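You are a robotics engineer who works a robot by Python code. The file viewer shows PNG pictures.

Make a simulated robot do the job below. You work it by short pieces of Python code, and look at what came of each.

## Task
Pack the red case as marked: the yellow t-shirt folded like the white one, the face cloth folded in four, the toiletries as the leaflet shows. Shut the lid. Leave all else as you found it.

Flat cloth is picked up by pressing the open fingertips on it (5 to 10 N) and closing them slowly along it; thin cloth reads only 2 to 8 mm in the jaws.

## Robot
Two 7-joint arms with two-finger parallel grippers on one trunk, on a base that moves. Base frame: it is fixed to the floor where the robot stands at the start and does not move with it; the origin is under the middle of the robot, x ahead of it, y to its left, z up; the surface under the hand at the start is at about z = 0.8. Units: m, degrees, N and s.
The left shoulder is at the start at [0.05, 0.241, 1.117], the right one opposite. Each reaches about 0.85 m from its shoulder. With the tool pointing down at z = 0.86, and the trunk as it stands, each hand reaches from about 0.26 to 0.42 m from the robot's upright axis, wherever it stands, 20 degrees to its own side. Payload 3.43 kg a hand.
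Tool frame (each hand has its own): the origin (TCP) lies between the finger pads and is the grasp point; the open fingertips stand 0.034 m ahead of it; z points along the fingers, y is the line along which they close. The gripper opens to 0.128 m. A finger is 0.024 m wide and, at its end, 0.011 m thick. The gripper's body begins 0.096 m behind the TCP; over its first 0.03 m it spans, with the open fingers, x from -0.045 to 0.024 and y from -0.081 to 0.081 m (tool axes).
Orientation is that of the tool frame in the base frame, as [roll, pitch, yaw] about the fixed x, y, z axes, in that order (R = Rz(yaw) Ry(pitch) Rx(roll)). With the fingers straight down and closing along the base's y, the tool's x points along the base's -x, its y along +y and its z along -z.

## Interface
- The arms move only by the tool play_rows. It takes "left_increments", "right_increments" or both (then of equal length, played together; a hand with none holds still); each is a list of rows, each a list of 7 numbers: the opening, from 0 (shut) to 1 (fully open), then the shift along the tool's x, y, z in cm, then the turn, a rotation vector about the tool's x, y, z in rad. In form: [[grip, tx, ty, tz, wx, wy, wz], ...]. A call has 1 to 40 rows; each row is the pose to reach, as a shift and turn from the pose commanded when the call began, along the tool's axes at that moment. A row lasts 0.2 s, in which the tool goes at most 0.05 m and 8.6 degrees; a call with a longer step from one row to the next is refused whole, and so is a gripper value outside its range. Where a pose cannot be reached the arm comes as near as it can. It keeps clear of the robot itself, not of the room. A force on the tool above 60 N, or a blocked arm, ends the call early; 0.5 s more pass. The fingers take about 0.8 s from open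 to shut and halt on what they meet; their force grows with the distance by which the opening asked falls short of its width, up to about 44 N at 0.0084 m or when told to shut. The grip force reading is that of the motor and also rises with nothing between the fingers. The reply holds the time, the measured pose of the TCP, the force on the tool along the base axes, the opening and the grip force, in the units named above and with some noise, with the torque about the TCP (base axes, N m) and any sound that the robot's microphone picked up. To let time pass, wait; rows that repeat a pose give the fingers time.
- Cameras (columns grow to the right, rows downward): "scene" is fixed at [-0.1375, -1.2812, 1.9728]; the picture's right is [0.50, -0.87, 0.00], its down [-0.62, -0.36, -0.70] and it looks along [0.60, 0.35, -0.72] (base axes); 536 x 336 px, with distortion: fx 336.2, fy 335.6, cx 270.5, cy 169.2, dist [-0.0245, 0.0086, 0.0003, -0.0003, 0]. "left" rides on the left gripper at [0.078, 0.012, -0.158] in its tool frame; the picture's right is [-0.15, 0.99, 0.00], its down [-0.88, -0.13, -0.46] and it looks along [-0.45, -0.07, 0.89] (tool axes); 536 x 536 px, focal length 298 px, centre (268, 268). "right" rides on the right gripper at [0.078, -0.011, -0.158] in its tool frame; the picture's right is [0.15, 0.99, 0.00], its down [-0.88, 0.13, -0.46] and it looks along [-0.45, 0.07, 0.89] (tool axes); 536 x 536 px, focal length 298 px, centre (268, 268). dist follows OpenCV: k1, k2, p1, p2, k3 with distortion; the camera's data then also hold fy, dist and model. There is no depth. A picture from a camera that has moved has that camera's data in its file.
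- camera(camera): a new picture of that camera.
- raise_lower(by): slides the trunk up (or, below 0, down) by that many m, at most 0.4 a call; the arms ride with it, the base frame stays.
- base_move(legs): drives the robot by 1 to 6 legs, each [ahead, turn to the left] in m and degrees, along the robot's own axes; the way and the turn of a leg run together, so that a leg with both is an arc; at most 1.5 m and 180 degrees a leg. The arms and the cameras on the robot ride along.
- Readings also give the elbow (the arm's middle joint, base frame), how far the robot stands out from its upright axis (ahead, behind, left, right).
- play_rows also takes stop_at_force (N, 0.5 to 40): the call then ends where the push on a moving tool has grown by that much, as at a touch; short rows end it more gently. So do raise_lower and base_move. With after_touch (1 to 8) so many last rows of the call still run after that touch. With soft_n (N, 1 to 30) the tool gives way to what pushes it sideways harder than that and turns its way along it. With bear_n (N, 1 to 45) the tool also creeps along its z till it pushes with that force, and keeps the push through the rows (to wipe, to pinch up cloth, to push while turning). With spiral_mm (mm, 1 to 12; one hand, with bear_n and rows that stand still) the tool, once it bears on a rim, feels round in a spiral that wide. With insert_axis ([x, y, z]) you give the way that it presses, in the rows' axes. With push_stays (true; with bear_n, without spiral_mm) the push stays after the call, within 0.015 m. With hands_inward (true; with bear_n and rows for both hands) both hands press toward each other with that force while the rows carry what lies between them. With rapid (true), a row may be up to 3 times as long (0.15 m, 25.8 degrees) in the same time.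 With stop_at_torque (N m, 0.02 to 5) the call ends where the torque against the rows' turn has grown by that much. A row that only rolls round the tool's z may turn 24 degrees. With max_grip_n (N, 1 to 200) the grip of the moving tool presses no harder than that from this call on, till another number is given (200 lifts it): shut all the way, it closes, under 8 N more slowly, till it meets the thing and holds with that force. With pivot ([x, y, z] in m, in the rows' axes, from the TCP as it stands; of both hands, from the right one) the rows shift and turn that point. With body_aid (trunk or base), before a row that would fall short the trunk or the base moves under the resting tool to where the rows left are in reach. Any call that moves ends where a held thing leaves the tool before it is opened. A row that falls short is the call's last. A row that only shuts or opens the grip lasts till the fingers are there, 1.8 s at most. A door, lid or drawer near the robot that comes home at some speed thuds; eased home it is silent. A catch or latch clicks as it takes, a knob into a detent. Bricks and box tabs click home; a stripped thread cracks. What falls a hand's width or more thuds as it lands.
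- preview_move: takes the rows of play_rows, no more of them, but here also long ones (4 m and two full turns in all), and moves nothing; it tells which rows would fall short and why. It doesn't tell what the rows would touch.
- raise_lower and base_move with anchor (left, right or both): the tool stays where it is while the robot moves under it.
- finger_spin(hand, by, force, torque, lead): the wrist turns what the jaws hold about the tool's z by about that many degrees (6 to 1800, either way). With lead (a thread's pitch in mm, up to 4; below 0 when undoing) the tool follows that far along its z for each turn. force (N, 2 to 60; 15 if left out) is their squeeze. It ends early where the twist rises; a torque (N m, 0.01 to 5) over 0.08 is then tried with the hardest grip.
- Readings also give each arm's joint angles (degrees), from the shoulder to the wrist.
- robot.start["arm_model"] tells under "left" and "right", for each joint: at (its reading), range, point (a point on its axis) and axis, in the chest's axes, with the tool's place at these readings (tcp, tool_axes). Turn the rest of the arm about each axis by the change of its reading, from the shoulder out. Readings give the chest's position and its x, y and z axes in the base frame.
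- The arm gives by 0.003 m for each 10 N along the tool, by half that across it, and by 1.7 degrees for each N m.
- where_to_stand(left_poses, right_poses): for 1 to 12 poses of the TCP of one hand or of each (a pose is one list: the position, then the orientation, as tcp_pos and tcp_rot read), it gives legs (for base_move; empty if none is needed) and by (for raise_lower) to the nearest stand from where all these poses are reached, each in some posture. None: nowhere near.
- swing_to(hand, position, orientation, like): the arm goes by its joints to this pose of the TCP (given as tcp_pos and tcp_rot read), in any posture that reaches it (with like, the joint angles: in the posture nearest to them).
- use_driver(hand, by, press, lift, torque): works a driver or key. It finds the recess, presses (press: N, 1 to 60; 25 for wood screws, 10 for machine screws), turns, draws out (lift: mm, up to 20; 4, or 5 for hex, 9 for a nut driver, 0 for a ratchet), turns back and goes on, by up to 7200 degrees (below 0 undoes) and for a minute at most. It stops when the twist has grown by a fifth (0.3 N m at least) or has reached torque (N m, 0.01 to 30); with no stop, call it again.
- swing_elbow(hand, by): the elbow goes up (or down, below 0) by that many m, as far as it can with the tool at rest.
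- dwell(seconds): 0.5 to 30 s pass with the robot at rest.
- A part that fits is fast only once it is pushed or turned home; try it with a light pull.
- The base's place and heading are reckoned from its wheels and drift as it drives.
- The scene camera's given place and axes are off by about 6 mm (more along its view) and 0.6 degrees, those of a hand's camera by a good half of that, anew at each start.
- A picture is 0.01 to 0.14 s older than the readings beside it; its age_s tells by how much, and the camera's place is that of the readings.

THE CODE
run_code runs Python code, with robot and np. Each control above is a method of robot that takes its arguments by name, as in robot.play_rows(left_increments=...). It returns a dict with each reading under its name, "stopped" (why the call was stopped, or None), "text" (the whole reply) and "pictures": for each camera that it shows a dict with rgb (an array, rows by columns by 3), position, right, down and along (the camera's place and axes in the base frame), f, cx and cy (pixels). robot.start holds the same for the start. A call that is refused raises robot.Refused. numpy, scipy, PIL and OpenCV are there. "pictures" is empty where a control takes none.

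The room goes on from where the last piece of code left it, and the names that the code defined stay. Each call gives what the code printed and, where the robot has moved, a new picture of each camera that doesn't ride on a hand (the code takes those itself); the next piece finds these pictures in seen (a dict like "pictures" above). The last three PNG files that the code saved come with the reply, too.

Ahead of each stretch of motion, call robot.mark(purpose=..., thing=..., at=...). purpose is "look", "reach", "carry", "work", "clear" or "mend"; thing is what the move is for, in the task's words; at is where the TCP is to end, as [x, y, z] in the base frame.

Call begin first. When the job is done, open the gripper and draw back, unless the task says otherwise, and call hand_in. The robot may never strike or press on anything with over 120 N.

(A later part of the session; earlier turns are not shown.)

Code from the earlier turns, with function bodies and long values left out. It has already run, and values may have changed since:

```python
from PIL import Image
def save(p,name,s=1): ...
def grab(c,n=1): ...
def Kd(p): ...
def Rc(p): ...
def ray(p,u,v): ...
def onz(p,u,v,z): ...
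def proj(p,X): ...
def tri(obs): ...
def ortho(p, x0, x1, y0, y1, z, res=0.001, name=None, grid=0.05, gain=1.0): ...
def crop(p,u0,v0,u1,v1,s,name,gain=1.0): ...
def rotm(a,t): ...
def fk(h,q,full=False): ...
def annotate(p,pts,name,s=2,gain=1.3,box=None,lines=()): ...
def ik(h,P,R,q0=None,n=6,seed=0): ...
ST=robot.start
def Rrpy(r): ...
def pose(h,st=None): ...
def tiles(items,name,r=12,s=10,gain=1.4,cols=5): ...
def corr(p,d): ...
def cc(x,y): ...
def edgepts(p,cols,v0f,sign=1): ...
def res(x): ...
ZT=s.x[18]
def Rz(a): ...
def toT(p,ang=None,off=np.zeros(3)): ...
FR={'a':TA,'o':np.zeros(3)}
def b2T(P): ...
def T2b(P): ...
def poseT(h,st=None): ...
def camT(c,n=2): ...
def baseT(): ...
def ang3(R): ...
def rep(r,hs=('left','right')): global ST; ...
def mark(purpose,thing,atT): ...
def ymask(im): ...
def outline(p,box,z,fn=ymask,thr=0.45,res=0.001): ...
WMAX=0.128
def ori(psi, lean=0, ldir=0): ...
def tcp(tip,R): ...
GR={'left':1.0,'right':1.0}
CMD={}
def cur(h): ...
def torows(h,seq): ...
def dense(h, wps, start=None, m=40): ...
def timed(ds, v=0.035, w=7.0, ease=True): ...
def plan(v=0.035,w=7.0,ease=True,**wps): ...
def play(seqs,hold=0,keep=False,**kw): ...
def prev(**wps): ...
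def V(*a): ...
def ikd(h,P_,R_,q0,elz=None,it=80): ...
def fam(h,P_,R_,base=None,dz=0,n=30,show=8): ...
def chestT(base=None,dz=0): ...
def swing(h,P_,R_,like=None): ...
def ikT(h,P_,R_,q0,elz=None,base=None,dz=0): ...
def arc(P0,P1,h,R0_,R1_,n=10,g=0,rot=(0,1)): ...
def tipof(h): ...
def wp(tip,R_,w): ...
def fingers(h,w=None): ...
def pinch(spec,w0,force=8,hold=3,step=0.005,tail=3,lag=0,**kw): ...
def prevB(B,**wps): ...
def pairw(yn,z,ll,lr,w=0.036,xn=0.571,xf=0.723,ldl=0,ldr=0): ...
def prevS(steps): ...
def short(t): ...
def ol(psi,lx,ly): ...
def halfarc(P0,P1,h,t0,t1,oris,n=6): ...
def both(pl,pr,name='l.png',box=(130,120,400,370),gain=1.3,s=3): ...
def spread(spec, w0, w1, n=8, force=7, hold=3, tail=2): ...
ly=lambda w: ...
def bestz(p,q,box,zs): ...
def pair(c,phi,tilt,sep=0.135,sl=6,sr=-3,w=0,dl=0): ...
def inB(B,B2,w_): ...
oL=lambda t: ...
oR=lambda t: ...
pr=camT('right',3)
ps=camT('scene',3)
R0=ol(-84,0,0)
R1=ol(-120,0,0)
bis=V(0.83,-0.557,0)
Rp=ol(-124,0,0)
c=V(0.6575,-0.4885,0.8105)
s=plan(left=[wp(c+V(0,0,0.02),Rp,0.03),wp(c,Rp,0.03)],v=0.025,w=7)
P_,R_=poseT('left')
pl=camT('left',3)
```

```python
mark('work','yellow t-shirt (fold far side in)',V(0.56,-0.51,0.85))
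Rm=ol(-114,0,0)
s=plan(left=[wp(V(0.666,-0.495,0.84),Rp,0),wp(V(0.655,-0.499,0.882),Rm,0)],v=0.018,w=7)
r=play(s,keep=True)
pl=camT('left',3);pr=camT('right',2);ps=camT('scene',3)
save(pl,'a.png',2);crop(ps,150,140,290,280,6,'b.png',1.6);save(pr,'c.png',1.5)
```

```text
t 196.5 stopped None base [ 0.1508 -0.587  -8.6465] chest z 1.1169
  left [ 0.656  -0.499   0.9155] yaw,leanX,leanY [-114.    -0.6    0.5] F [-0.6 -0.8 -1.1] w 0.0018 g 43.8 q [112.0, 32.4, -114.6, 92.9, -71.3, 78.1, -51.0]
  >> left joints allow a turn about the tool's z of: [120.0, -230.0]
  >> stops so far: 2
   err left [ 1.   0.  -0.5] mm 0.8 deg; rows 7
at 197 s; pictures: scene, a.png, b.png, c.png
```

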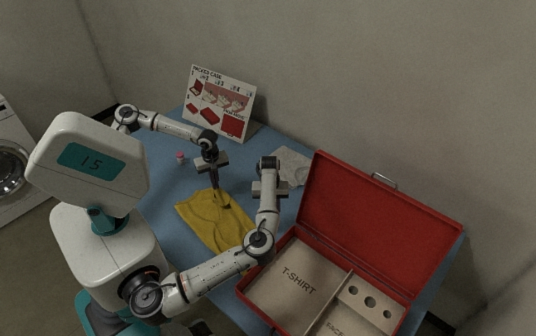

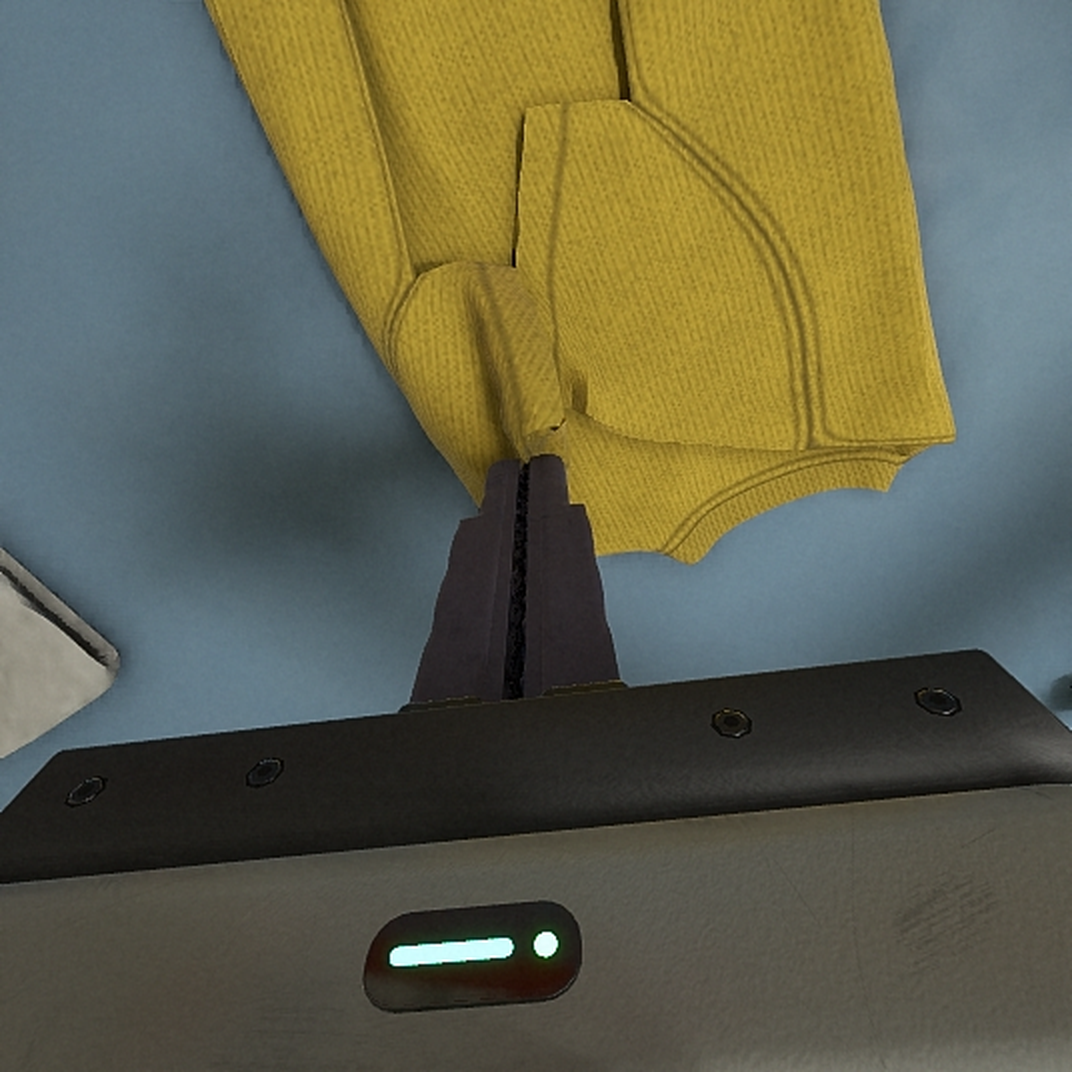

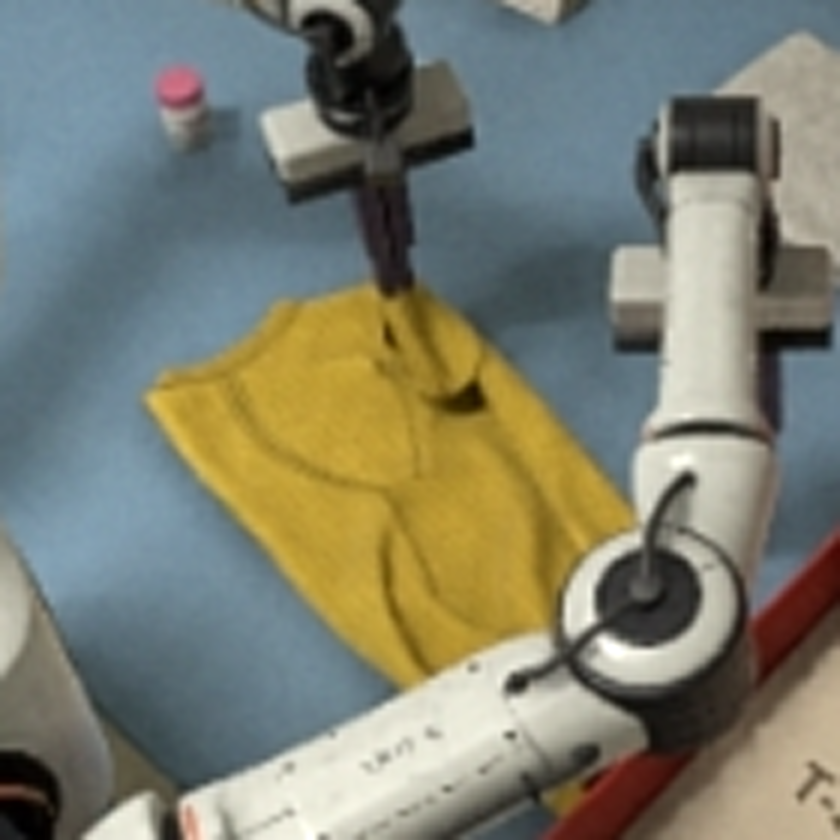

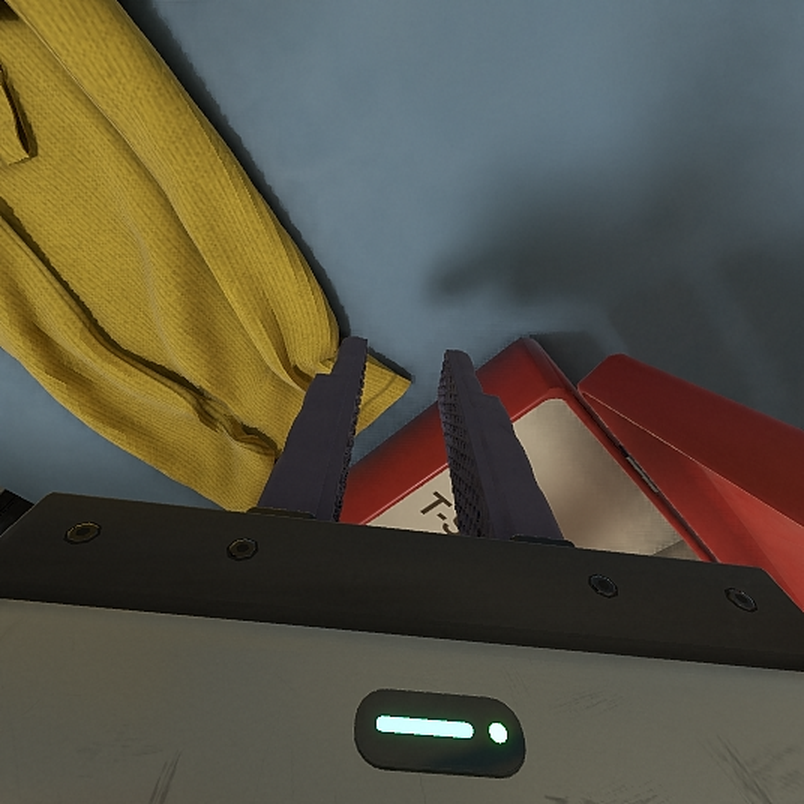

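```python
Re=ol(-103,0,0)
s=plan(left=[wp(V(0.625,-0.503,0.886),ol(-110,0,0),0),wp(V(0.585,-0.507,0.868),ol(-106,0,0),0),wp(V(0.556,-0.510,0.835),Re,0),wp(V(0.548,-0.510,0.820),Re,0)],v=0.018,w=7)
r=play(s,keep=True)
pl=camT('left',3);pr=camT('right',2);ps=camT('scene',3)
ortho(pl,0.40,0.80,-0.70,-0.30,ZT+0.006,0.0005,'a.png');crop(ps,150,140,290,280,6,'b.png',1.6);ortho(pr,0.40,0.80,-0.90,-0.50,ZT+0.006,0.0005,'c.png')
```

```text
t 198.8 stopped None base [ 0.1508 -0.587  -8.6465] chest z 1.1174
  left [ 0.5481 -0.5101  0.8537] yaw,leanX,leanY [-103.1   -0.6    0.2] F [ 0.5 -1.9 -1.1] w 0.0018 g 43.9 q [112.3, 33.9, -121.2, 117.1, -80.2, 66.2, -18.5]
  >> left joints allow a turn about the tool's z of: [150.0, -200.0]
  >> stops so far: 2
   err left [ 0.1 -0.1 -0.3] mm 0.6 deg; rows 10
at 199 s; pictures: scene, a.png, b.png, c.png
```

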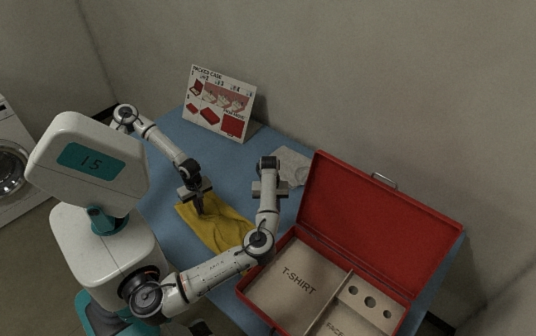

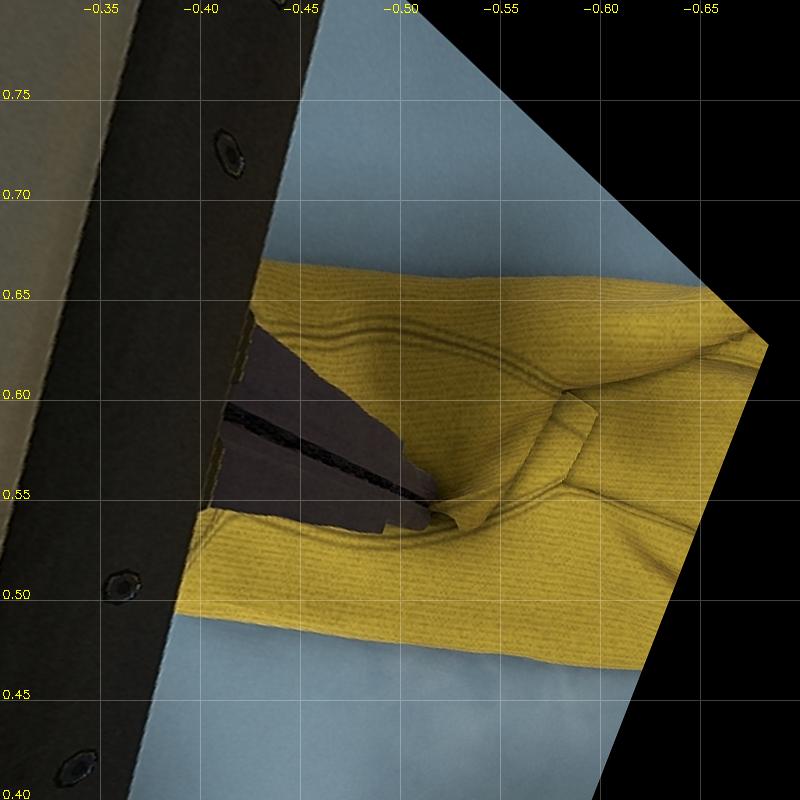

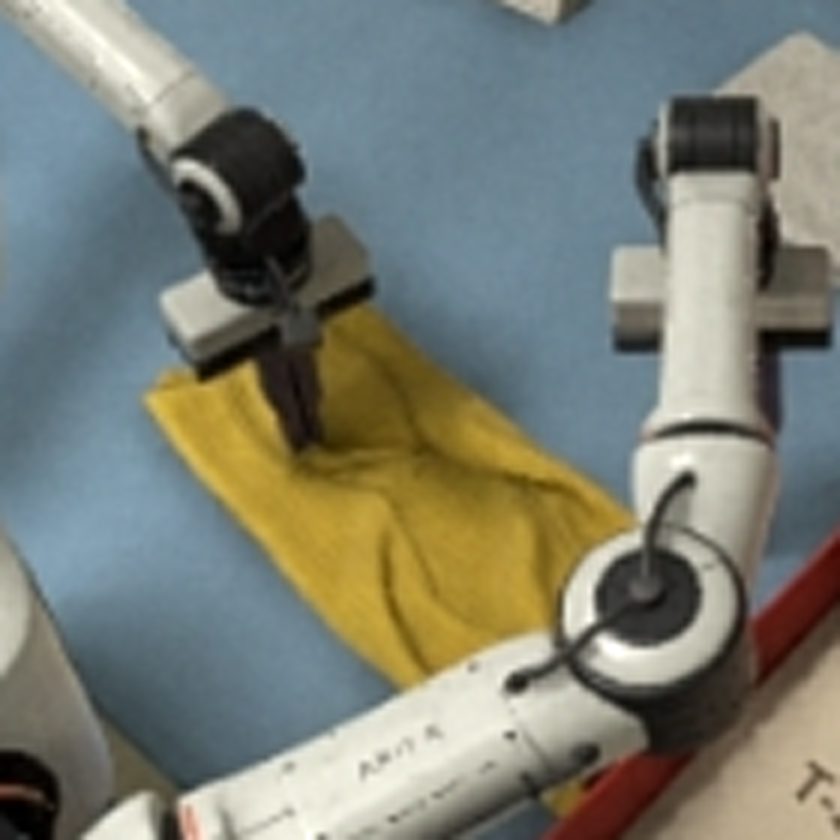

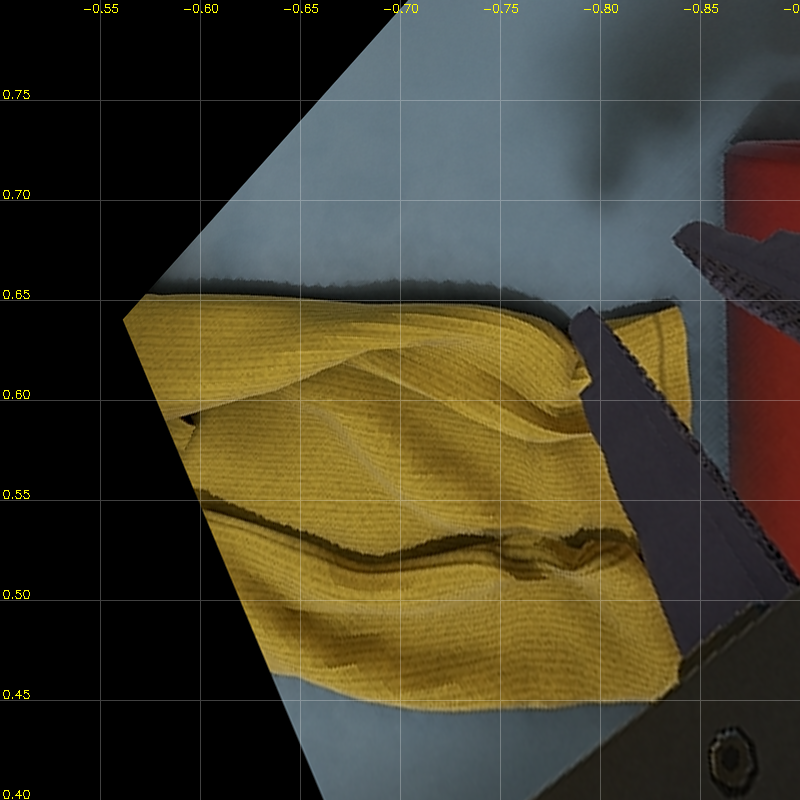

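```python
save(pl,'a.png',2)
ortho(ps,0.35,0.85,-0.90,-0.30,ZT+0.006,0.0007,'b.png',gain=1.5)
print(pl['position'],pl['along'],pl['right'])
```

```text
[ 0.51879411 -0.58274159  1.01091582] [ 0.15624476  0.42728262 -0.89048526] [-0.93062292  0.36577368  0.01230038]
at 199 s; pictures: a.png, b.png
```

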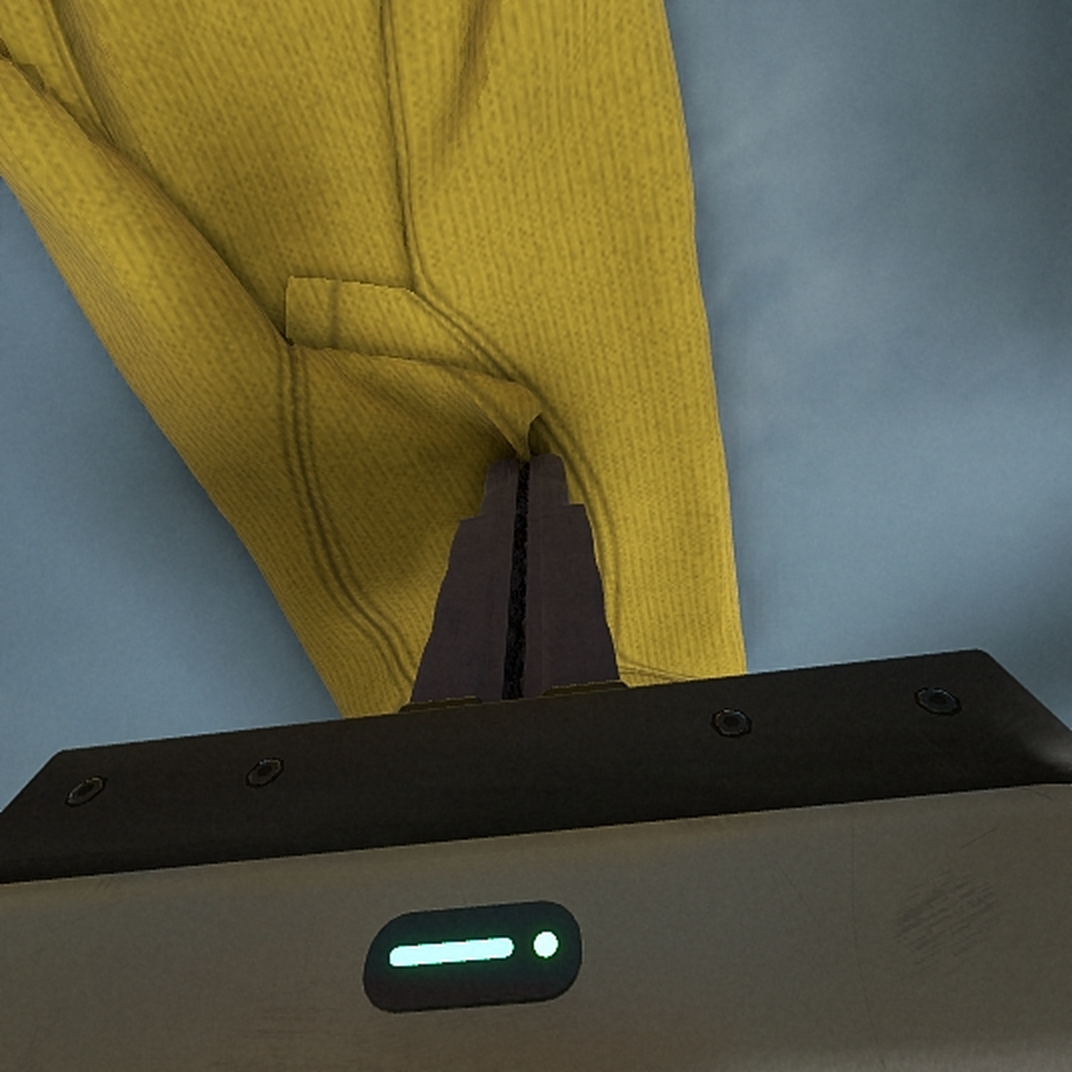

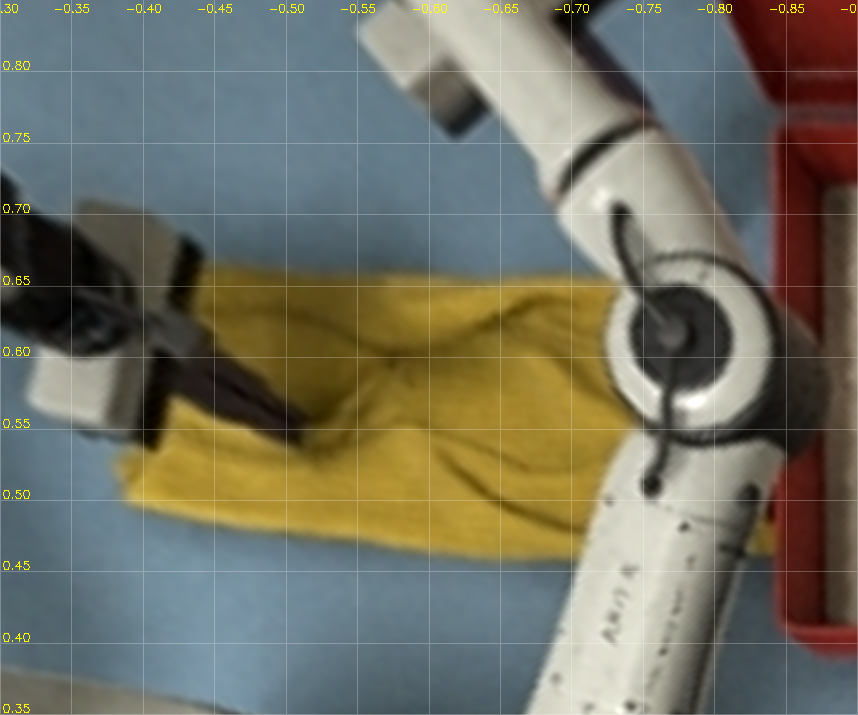

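```python
mark('clear','yellow t-shirt',V(0.56,-0.56,0.97))
d=V(-0.974,0.225,0);t0=V(0.548,-0.510,0.811)
s0=[wp(V(0.548,-0.510,0.815),Re,0),wp(t0,Re,0)]+[wp(t0+d*w/2,Re,w) for w in (0.014,0.024,0.034,0.04,0.04)]
CM=dict(CMD);CMD['left']=(s0[-1][0],s0[-1][1]);GR['left']=0.04/WMAX
s1=plan(left=[wp(t0+d*0.02+V(0,0,0.04),Re,0.04),wp(V(0.56,-0.56,0.94),ol(-80,0,0),0.034)],v=0.03,w=7)
CMD.update(CM)
print(len(s1['left']),prev(left=s0+s1['left'])[:200])
r=play({'left':s0+s1['left']},keep=True)
pl=camT('left',3)
ortho(pl,0.40,0.75,-0.80,-0.33,ZT+0.006,0.0005,'a.png')
```

```text
7 every row is in reach
t 202.2 stopped None base [ 0.1508 -0.587  -8.6465] chest z 1.1166
  left [ 0.5617 -0.561   0.9735] yaw,leanX,leanY [-80.   -0.7   0.2] F [-1.1  0.3 -1.6] w 0.0336 g 0.1 q [123.0, 26.4, -111.8, 106.0, -62.2, 77.7, -0.5]
  >> left joints allow a turn about the tool's z of: [180.0, -200.0]
  >> stops so far: 2
   err left [ 1.7 -1.  -0.5] mm 0.8 deg; rows 14
at 202 s; pictures: scene, a.png
```

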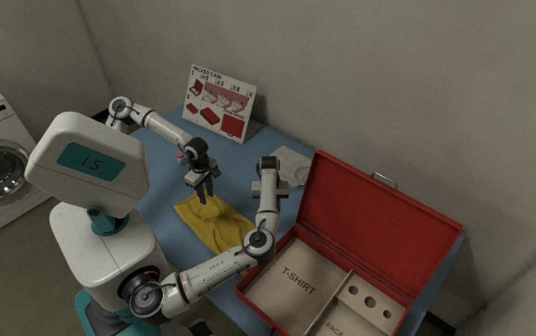

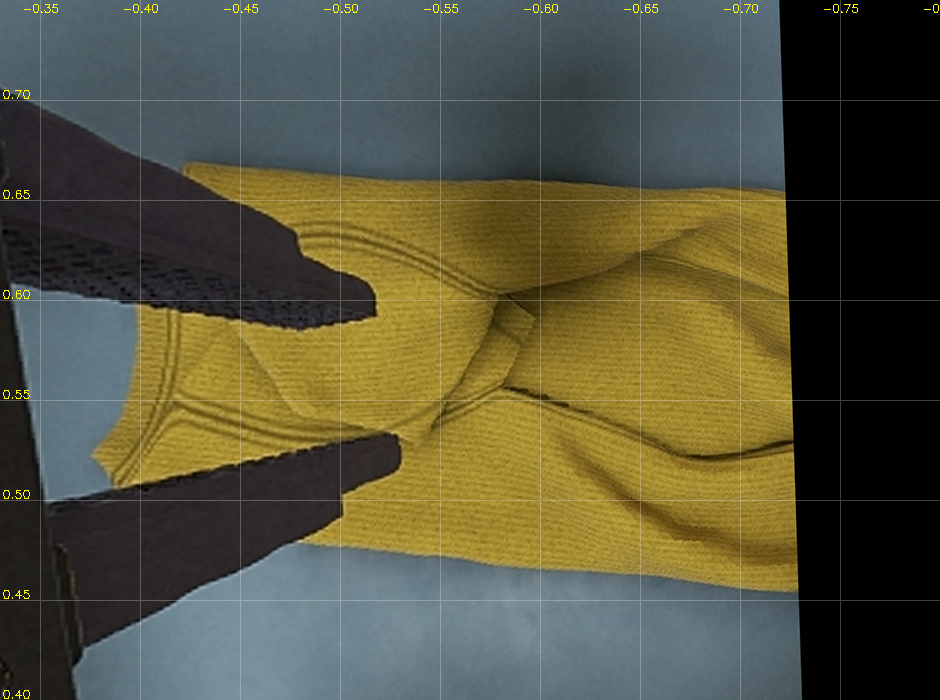

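```python
print(ST['text'][-1500:])
def pr2(c,tilt=0,sep=0.145,sn=5,sf=-3,w=0):
    n,f=pair(c,0,tilt,sep,sn,sf,w); return f,n   # left = far, right = near
b=baseT()
for Y in (-0.78,-0.82):
  for h0,h1 in ((-5,-34),(-12,-40)):
    B1=(0.125,Y,h0);B2=(0.125,Y,h1);Bm=(0.125,Y,(h0+h1)/2)
    st=[(B1,wp(V(0.58,Y+0.15,0.95),ol(-20,0,0),0.03),wp(V(0.50,Y-0.15,0.95),ol(110,0,0),0.03)),
        (B1,*pr2((0.55,-0.815,0.88))),(B1,*pr2((0.55,-0.815,0.803))),(B1,*pr2((0.55,-0.83,0.92))),(Bm,*pr2((0.545,-0.95,0.92))),(B2,*pr2((0.54,-1.08,0.89))),(B2,*pr2((0.54,-1.10,0.808))),
        (B2,*pr2((0.54,-1.08,0.92))),(Bm,*pr2((0.545,-0.92,0.95))),(B1,*pr2((0.565,-0.76,0.9),sep=0.135)),(B1,*pr2((0.565,-0.76,0.803),sep=0.135))]
    print(Y,h0,h1,short(prevS(st)))
```

```text
t: 202.2
left_tcp_pos: [0.4414, -0.6453, 0.9735]
left_tcp_rot: [179.3, 0.3, -90.5]
left_wrist_force: [-1.0, 0.5, -1.6]
left_wrist_torque: [-0.02, -0.28, -0.16]
left_width: 0.0336
left_gripper_force: 0.1
left_joint angles: [123.0, 26.4, -111.8, 106.0, -62.2, 77.7, -0.5]
left_elbow: [0.427, -0.352, 1.266]
right_tcp_pos: [0.5185, -0.8899, 0.9322]
right_tcp_rot: [178.5, 4.8, 29.3]
right_wrist_force: [0.4, -2.7, 0.4]
right_wrist_torque: [0.65, 0.0, 0.25]
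right_width: 0.0339
right_gripper_force: 0.1
right_joint angles: [95.9, 15.9, -90.5, 64.1, -86.9, 98.3, -0.5]
right_elbow: [0.262, -1.003, 1.148]
left joints allow a turn about the tool's z of: [180.0, -200.0]
trunk travel left (down, up): [-0.288, 0.113]
robot x, y, heading: [0.0326, -0.5963, -19.1]
stands out: [0.63, 0.28, 0.43, 0.37]
chest position: [0.0299, -0.5973, 1.1166]
chest axes: [[0.9444, -0.3287, 0.0], [0.3287, 0.9444, 0.0], [0.0, 0.0, 1.0]]
stops so far: 2
-0.78 -5 -34 every row is in reach
-0.78 -12 -40 every row is in reach
-0.82 -5 -34 every row is in reach
-0.82 -12 -40 every row is in reach
at 202 s; pictures: scene
```

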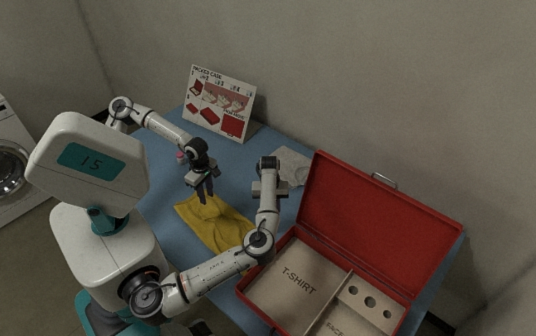

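```python
for X,Y,h in ((0.135,-0.78,-22),(0.135,-0.82,-20),(0.135,-0.86,-16),(0.135,-0.82,-26),(0.135,-0.78,-28),(0.14,-0.9,-10),(0.135,-0.86,-22)):
    B1=(X,Y,h)
    st=[(B1,wp(V(0.58,Y+0.05,0.95),ol(-20,0,0),0.03),wp(V(0.45,Y-0.25,0.95),ol(110,0,0),0.03)),
        (B1,*pr2((0.55,-0.815,0.88))),(B1,*pr2((0.55,-0.815,0.803))),(B1,*pr2((0.55,-0.83,0.92))),(B1,*pr2((0.545,-0.95,0.92))),(B1,*pr2((0.535,-1.08,0.89))),(B1,*pr2((0.535,-1.10,0.808))),
        (B1,*pr2((0.54,-1.08,0.92))),(B1,*pr2((0.545,-0.92,0.95))),(B1,*pr2((0.555,-0.76,0.9),sep=0.135)),(B1,*pr2((0.555,-0.76,0.803),sep=0.135))]
    print(B1,short(prevS(st)))
```

```text
(0.135, -0.78, -22) left hand would fall short: row 6, 7, 8 (row 6: the arm would meet the robot's body; short by 0.029 m and 0.0 degrees
(0.135, -0.82, -20) left hand would fall short: row 7, 8 (row 7: the arm would meet the robot's body; short by 0.053 m and 0.0 degrees | right hand would fall short: row 10, 11 (row 10: the arm would meet the robot's body; short by 0.005 m and 0.0 degrees
(0.135, -0.86, -16) right hand would fall short: row 10, 11 (row 10: the arm would meet the robot's body; short by 0.024 m and 0.0 degrees
(0.135, -0.82, -26) right hand would fall short: row 10, 11 (row 10: the arm would meet the robot's body; short by 0.039 m and 0.0 degrees
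(0.135, -0.78, -28) left hand would fall short: row 7 (row 7: the arm would meet the robot's body; short by 0.026 m and 0.0 degrees | right hand would fall short: row 10, 11 (row 10: the arm would meet the robot's body; short by 0.009 m and 0.0 degrees
(0.14, -0.9, -10) right hand would fall short: row 10, 11 (row 10: the arm would meet the robot's body; short by 0.03 m and 0.0 degrees
(0.135, -0.86, -22) right hand would fall short: row 10, 11 (row 10: the arm would meet the robot's body; short by 0.058 m and 0.0 degrees
at 202 s; pictures: scene
```

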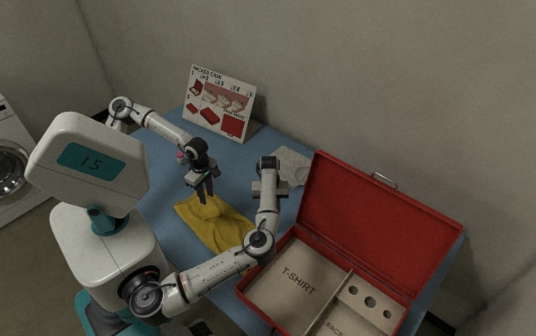

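```python
def legs_end(b,legs):
    x,y,h=b
    for d,a in legs:
        m=np.radians(h+a/2);c=d*np.sinc(a/360);x+=c*np.cos(m);y+=c*np.sin(m);h+=a
    return np.array([x,y,h])
from scipy.optimize import fsolve
def toB(B,w):
    b=baseT();Rr=Rz(np.radians(b[2]-B[2]));return (V(b[0],b[1],0)+Rr@(w[0]-V(B[0],B[1],0)),Rr@w[1],w[2])
B1=(0.132,-0.85,-15)
b=baseT()
f=lambda x:[[x[0],0],[0,-62],[x[1],0],[0.12,B1[2]-b[2]+62]]
x=fsolve(lambda x:(legs_end(b,f(x))-B1)[:2],[-0.15,0.2]);legs=f(x);print(legs,[np.round(legs_end(b,legs[:i+1]),3) for i in range(4)])
l,r_=pr2((0.55,-0.80,0.925),w=0.032)
l=toB(B1,l);r_=toB(B1,r_)
s=plan(left=[wp(V(0.62,-0.49,0.94),ol(-30,0,0),0.032),l],right=[wp(V(0.54,-0.70,0.94),ol(125,0,0),0.032),r_],v=0.04,w=8)
print(len(s['left']),prev(**s)[:300])
```

```text
[[np.float64(-0.17977130399989444), 0], [0, -62], [np.float64(0.22430079945511947), 0], [0.12, np.float64(55.6465)]] [array([-0.027, -0.56 , -8.646]), array([-2.7000e-02, -5.6000e-01, -7.0646e+01]), array([ 4.7000e-02, -7.7200e-01, -7.0646e+01]), array([  0.132,  -0.85 , -15.   ])]
20 every row is in reach
at 202 s; pictures: scene
```

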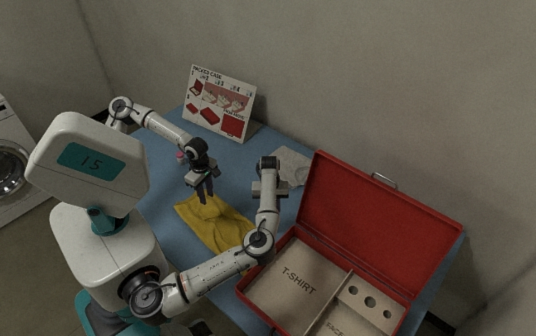

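```python
mark('reach','yellow t-shirt (hem corners)',V(0.55,-0.815,0.84))
r=play(s,keep=True)
pl0=camT('left',2);pr0=camT('right',2)
r=robot.base_move(legs=[[float(a),float(b_)] for a,b_ in legs]);CMD.clear();rep(r,['left','right'])
pl=camT('left',3);pr=camT('right',3);ps=camT('scene',3)
ortho(pl,0.36,0.80,-1.02,-0.58,ZT+0.004,0.0005,'a.png');ortho(pr,0.36,0.80,-1.02,-0.58,ZT+0.004,0.0005,'b.png');ortho(ps,0.30,0.90,-1.2,-0.30,ZT+0.004,0.001,'c.png',gain=1.5)
```

```text
t 206.8 stopped None base [ 0.1508 -0.587  -8.6465] chest z 1.1178
  left [ 0.6364 -0.4831  0.9585] yaw,leanX,leanY [ 6.3 -3.5 -0.3] F [ 0.2 -0.4 -0.7] w 0.0336 g 0.1 q [125.1, 32.3, -125.2, 95.1, -58.0, 76.3, 63.9]
  right [ 0.487  -0.498   0.9543] yaw,leanX,leanY [-173.8    5.2    0.2] F [-1.2 -0.2 -1.3] w 0.0339 g 0.0 q [98.0, -11.7, -83.5, 90.2, -87.3, 94.9, -92.7]
  >> left joints allow a turn about the tool's z of: [240.0, -120.0]
  >> right joints allow a turn about the tool's z of: [270.0, -80.0]
  >> stops so far: 2
   err left [ 1.8 -0.2 -0.5] mm 0.5 deg; rows 20
   err right [ 1.3  1.4 -4.6] mm 0.5 deg; rows 20
t 214.9 stopped None base [  0.131   -0.8434 -13.8465] chest z 1.1178
  left [ 0.6273 -0.7825  0.9581] yaw,leanX,leanY [ 1.7 -3.5 -0. ] F [ 0.5 -0.7 -0.5] w 0.0336 g 0.1 q [125.1, 32.4, -125.2, 95.2, -58.1, 76.3, 64.3]
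  right [ 0.4778 -0.7848  0.9551] yaw,leanX,leanY [-178.8    5.2   -0.3] F [-1.3 -0.8  0.4] w 0.0339 g 0.1 q [98.1, -11.7, -83.4, 90.1, -87.3, 95.0, -92.7]
  >> stops so far: 2
at 215 s; pictures: scene, a.png, b.png, c.png
```

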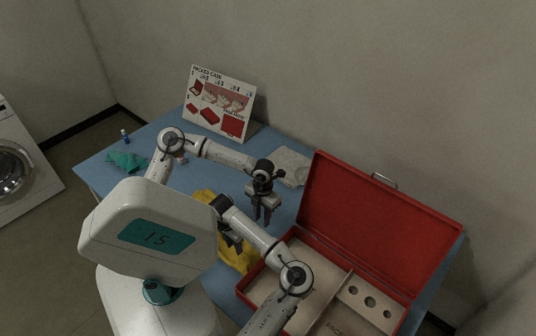

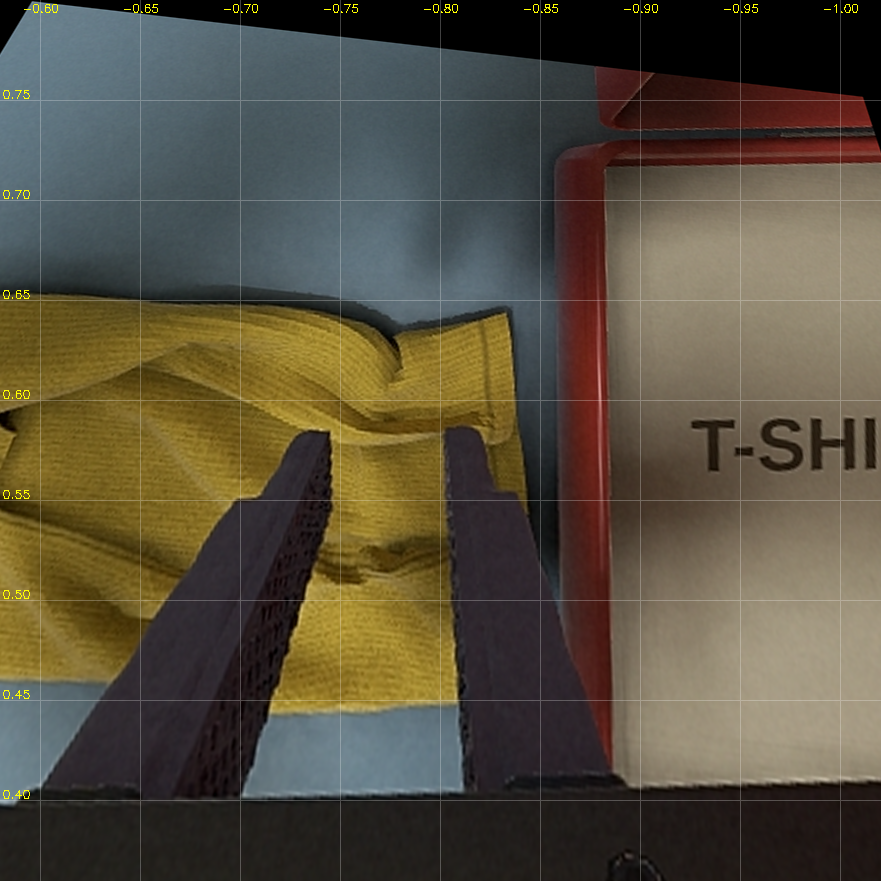

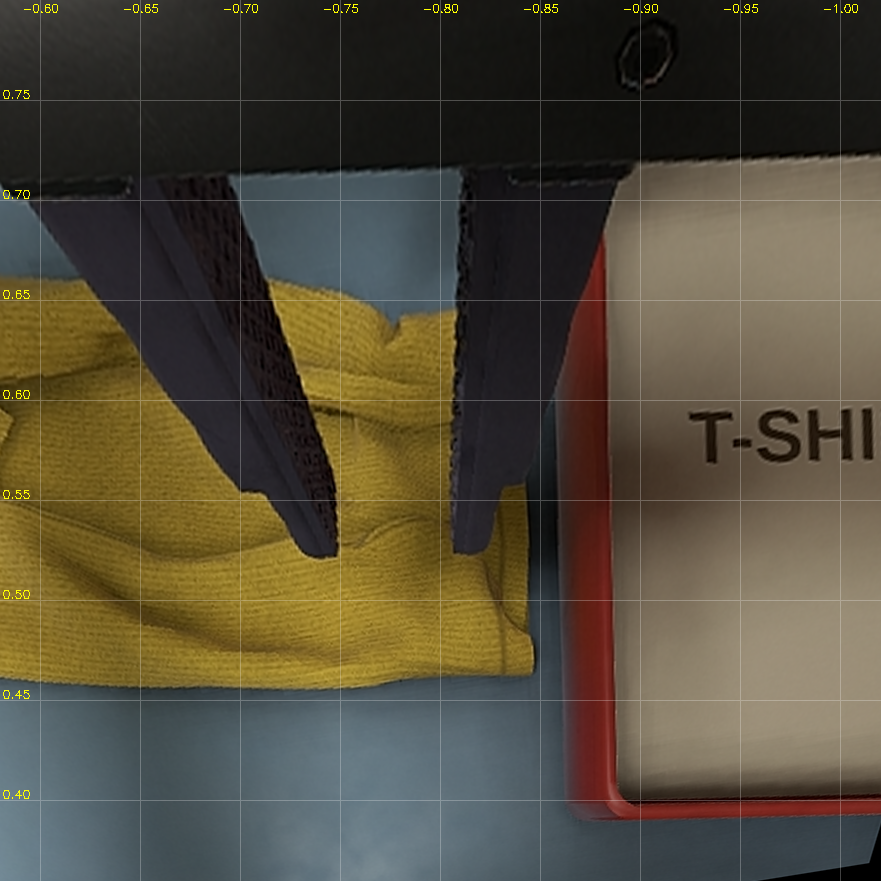

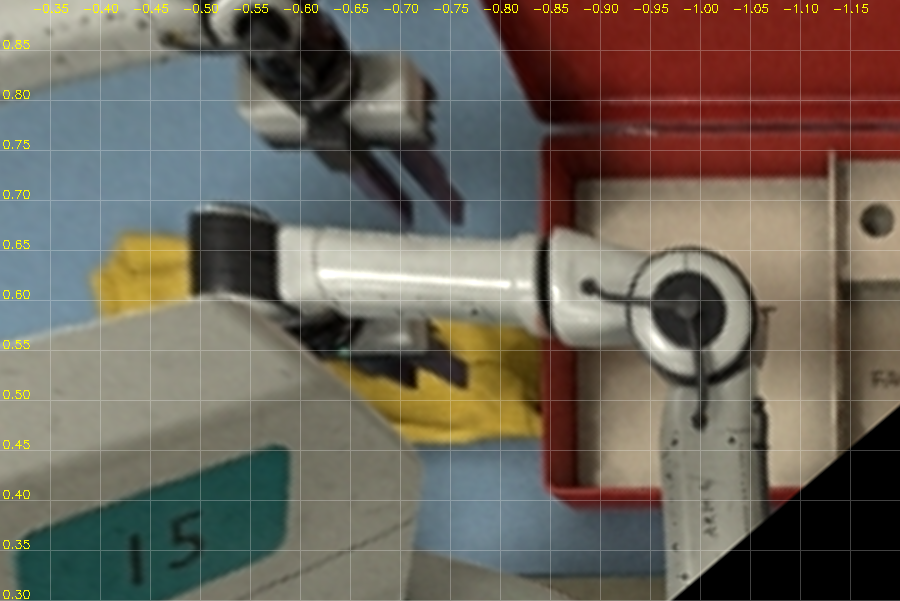

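```python
FR['o']=FR['o']+V(0,-0.006,0);CMD.clear()
Rf=ori(3,-3,3);Rn=ori(183,5,3)
tf=V(0.622,-0.810,0.810);tn=V(0.480,-0.819,0.810)
mark('reach','yellow t-shirt (hem corners)',tcp(tf,Rf))
s=plan(left=[wp(tf+V(0,0.004,0.07),Rf,0.032),wp(tf,Rf,0.032)],right=[wp(tn+V(0,0.004,0.07),Rn,0.032),wp(tn,Rn,0.032)],v=0.025,w=7)
print(prev(**s)[:200])
r=play(s,keep=True)
pl=camT('left',2);pr=camT('right',2)
both(pl,pr,'a.png')
```

```text
every row is in reach
t 217.3 stopped None base [  0.1311  -0.8495 -13.8465] chest z 1.1178
  left [ 0.6237 -0.8102  0.8442] yaw,leanX,leanY [ 3.1 -3.   0.1] F [-0.8 -0.8 -0.9] w 0.0325 g 0.1 q [111.4, 28.5, -126.8, 95.7, -68.8, 64.5, 72.1]
  right [ 0.477  -0.819   0.8444] yaw,leanX,leanY [-1.771e+02  5.000e+00  1.000e-01] F [-0.3 -1.2 -1.6] w 0.0301 g 0.2 q [87.8, -6.2, -95.1, 96.7, -97.7, 85.2, -93.0]
  >> left joints allow a turn about the tool's z of: [240.0, -110.0]
  >> right joints allow a turn about the tool's z of: [270.0, -80.0]
  >> stops so far: 2
   err left [-0.1 -0.3  0.2] mm 0.3 deg; rows 7
   err right [-0.1  0.2  0.5] mm 0.2 deg; rows 7
at 217 s; pictures: scene, a.png
```

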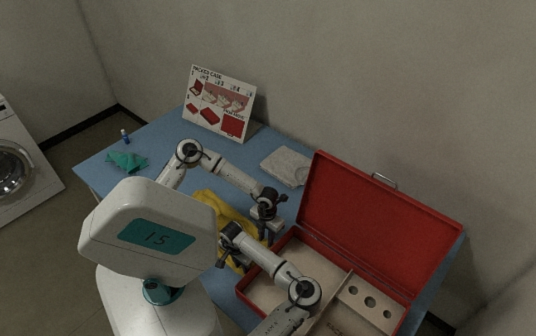

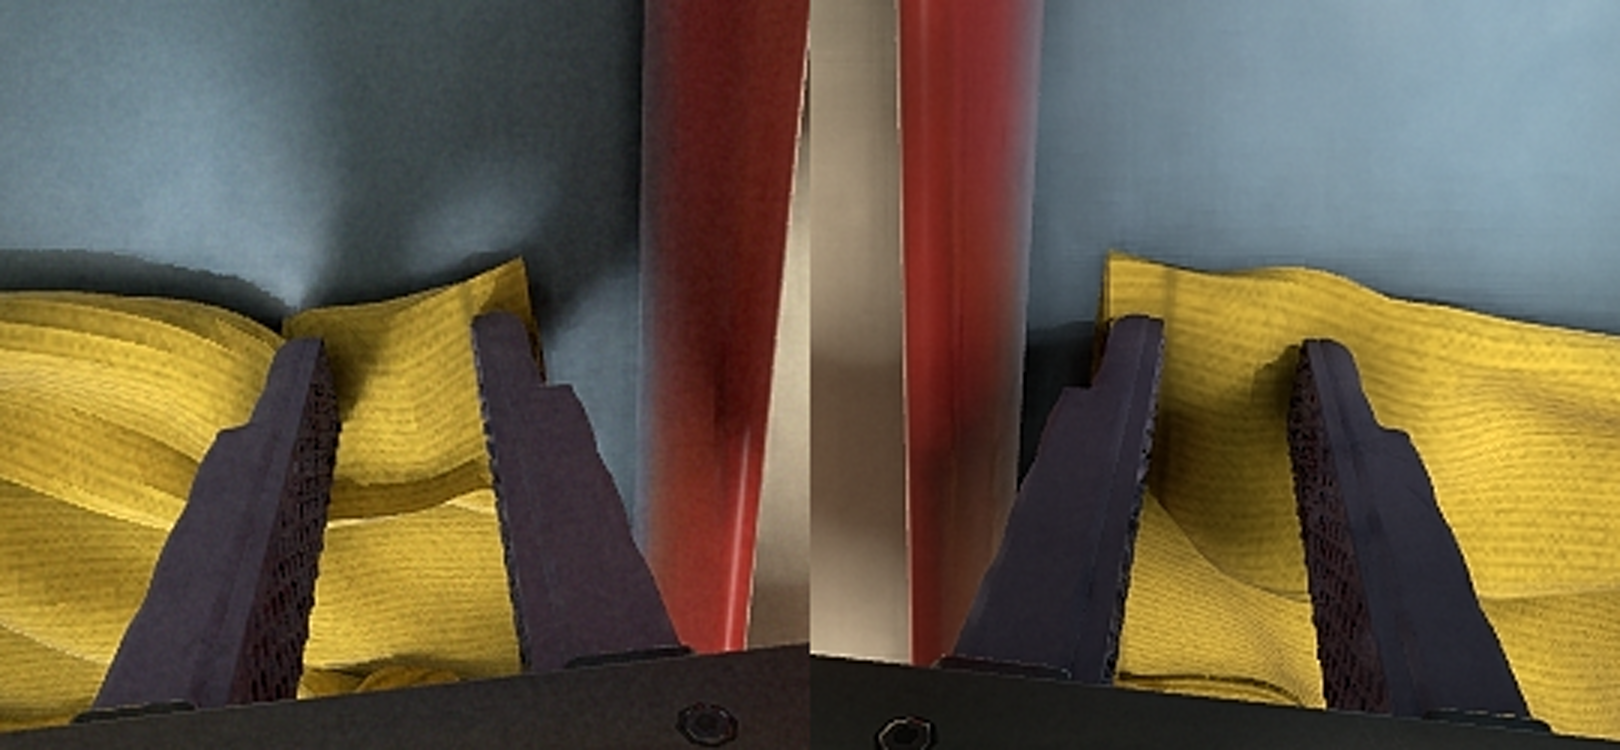

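```python
dY=V(-0.052,0.9986,0)
r=pinch({'left':(tcp(tf,Rf),Rf,dY),'right':(tcp(tn,Rn),Rn,dY)},0.032,force=8)
for h,R0_ in (('left',Rf),('right',Rn)):
    P_,R_=poseT(h);CMD[h]=(P_+R_[:,2]*0.003,R0_);print(tipof(h))
pl=camT('left',2);pr=camT('right',2)
both(pl,pr,'a.png')
```

```text
t 219.8 stopped None base [  0.1311  -0.8495 -13.8465] chest z 1.1178
  left [ 0.6226 -0.7976  0.8382] yaw,leanX,leanY [ 2.9 -2.6 -0.5] F [ 0.3 -2.3  8.4] w 0.0021 g 44.3 q [111.2, 31.1, -127.6, 97.6, -70.5, 63.2, 71.7]
  right [ 0.4772 -0.8056  0.84  ] yaw,leanX,leanY [-176.8    4.9    0.3] F [-0.2 -4.3  7.2] w 0.0046 g 10.6 q [87.2, -8.7, -95.5, 93.9, -97.9, 84.8, -93.6]
  >> left joints allow a turn about the tool's z of: [240.0, -110.0]
  >> right joints allow a turn about the tool's z of: [280.0, -80.0]
  >> stops so far: 2
   err left [-0.4 -2.1 -5.8] mm 0.6 deg; rows 10
   err right [ 1.  -0.9 -3.9] mm 0.2 deg; rows 10
[ 0.62107259 -0.79788584  0.80423583]
[ 0.48014103 -0.8054189   0.80612426]
at 220 s; pictures: scene, a.png
```

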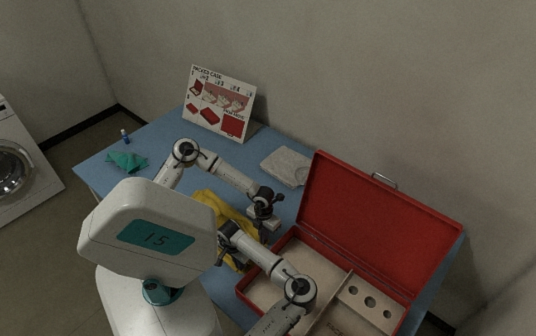

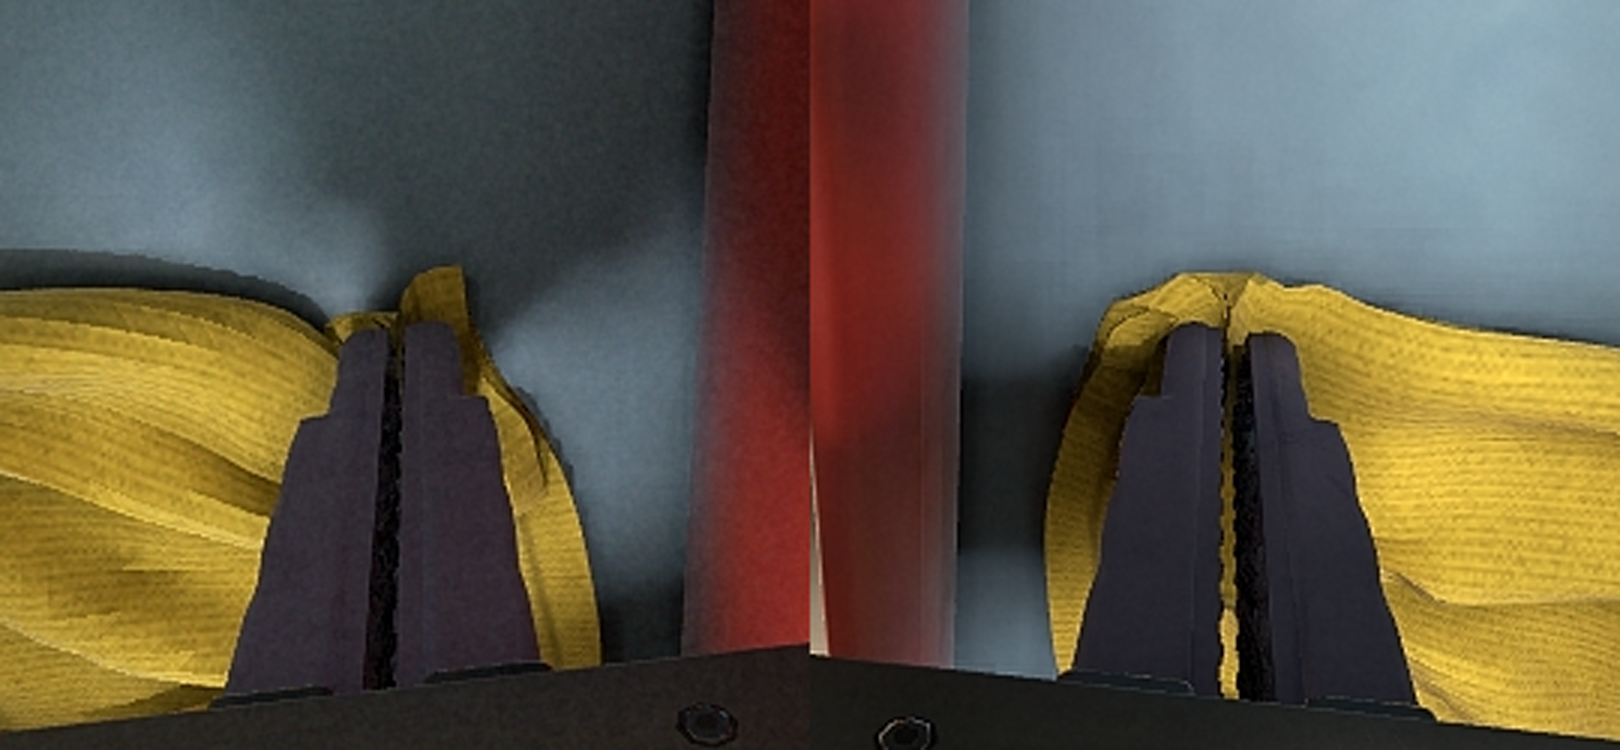

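```python
def hp(X,Y,z,phi=0,tilt=0,sep=0.143,w=0,sn=5,sf=-3):
    n,f=pair((X,Y,z),phi,tilt,sep,sn,sf,w); return f,n
def pp(path,**kw):
    L=[hp(*p) for p in path]; return plan(left=[l for l,_ in L],right=[r_ for _,r_ in L],**kw)
path=[(0.5505,-0.803,0.85,3),(0.55,-0.822,0.905,2),(0.549,-0.865,0.927,1),(0.547,-0.94,0.922,0),(0.545,-1.03,0.895,0)]
s=pp(path,v=0.022,w=6)
print(len(s['left']),prev(**s)[:300])
ex=[hp(0.543,-1.11,0.86),hp(0.543,-1.08,0.808)]
print(short(prev(left=s['left']+[e[0] for e in ex],right=s['right']+[e[1] for e in ex])))
```

```text
17 every row is in reach
left hand would fall short: row 18, 19 (row 18: the arm would meet the robot's body; short by 0.044 m and 0.0 degrees
at 220 s; pictures: scene
```

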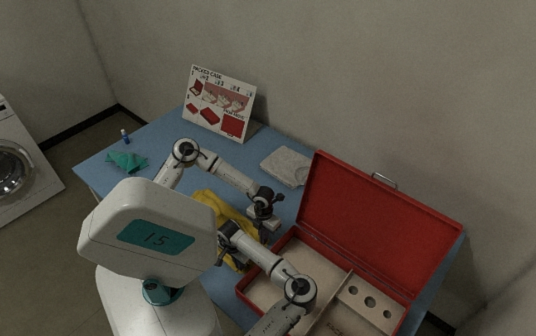

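```python
mark('carry','yellow t-shirt',V(0.545,-1.08,0.84))
s=pp(path[:4]+[(0.546,-0.99,0.908,0)],v=0.022,w=6)
r=play(s,keep=True)
pl=camT('left',2);pr=camT('right',2);ps=camT('scene',3)
im=np.hstack([pl['rgb'],pr['rgb']]);Image.fromarray(im.astype(np.uint8)).resize((1608,804),Image.LANCZOS).save('a.png')
crop(ps,180,170,380,336,5,'b.png',1.6)
```

```text
t 223.2 stopped None base [  0.1311  -0.8495 -13.8465] chest z 1.1174
  left [ 0.6191 -0.9877  0.9403] yaw,leanX,leanY [-0.  -2.8  0.1] F [-0.1  0.7 -0.4] w 0.0021 g 44.0 q [112.0, 0.2, -115.1, 65.2, -56.4, 79.6, 70.0]
  right [ 0.4709 -0.9892  0.9401] yaw,leanX,leanY [180.    4.7  -0. ] F [ 0.6 -0.5 -1.7] w 0.0042 g 9.3 q [94.0, 25.5, -82.8, 117.6, -87.2, 95.3, -101.3]
  >> left joints allow a turn about the tool's z of: [240.0, -120.0]
  >> right joints allow a turn about the tool's z of: [270.0, -70.0]
  >> stops so far: 2
   err left [-0.1  2.3 -1.7] mm 0.2 deg; rows 15
   err right [-0.6  0.8 -1.8] mm 0.3 deg; rows 15
at 223 s; pictures: scene, a.png, b.png
```

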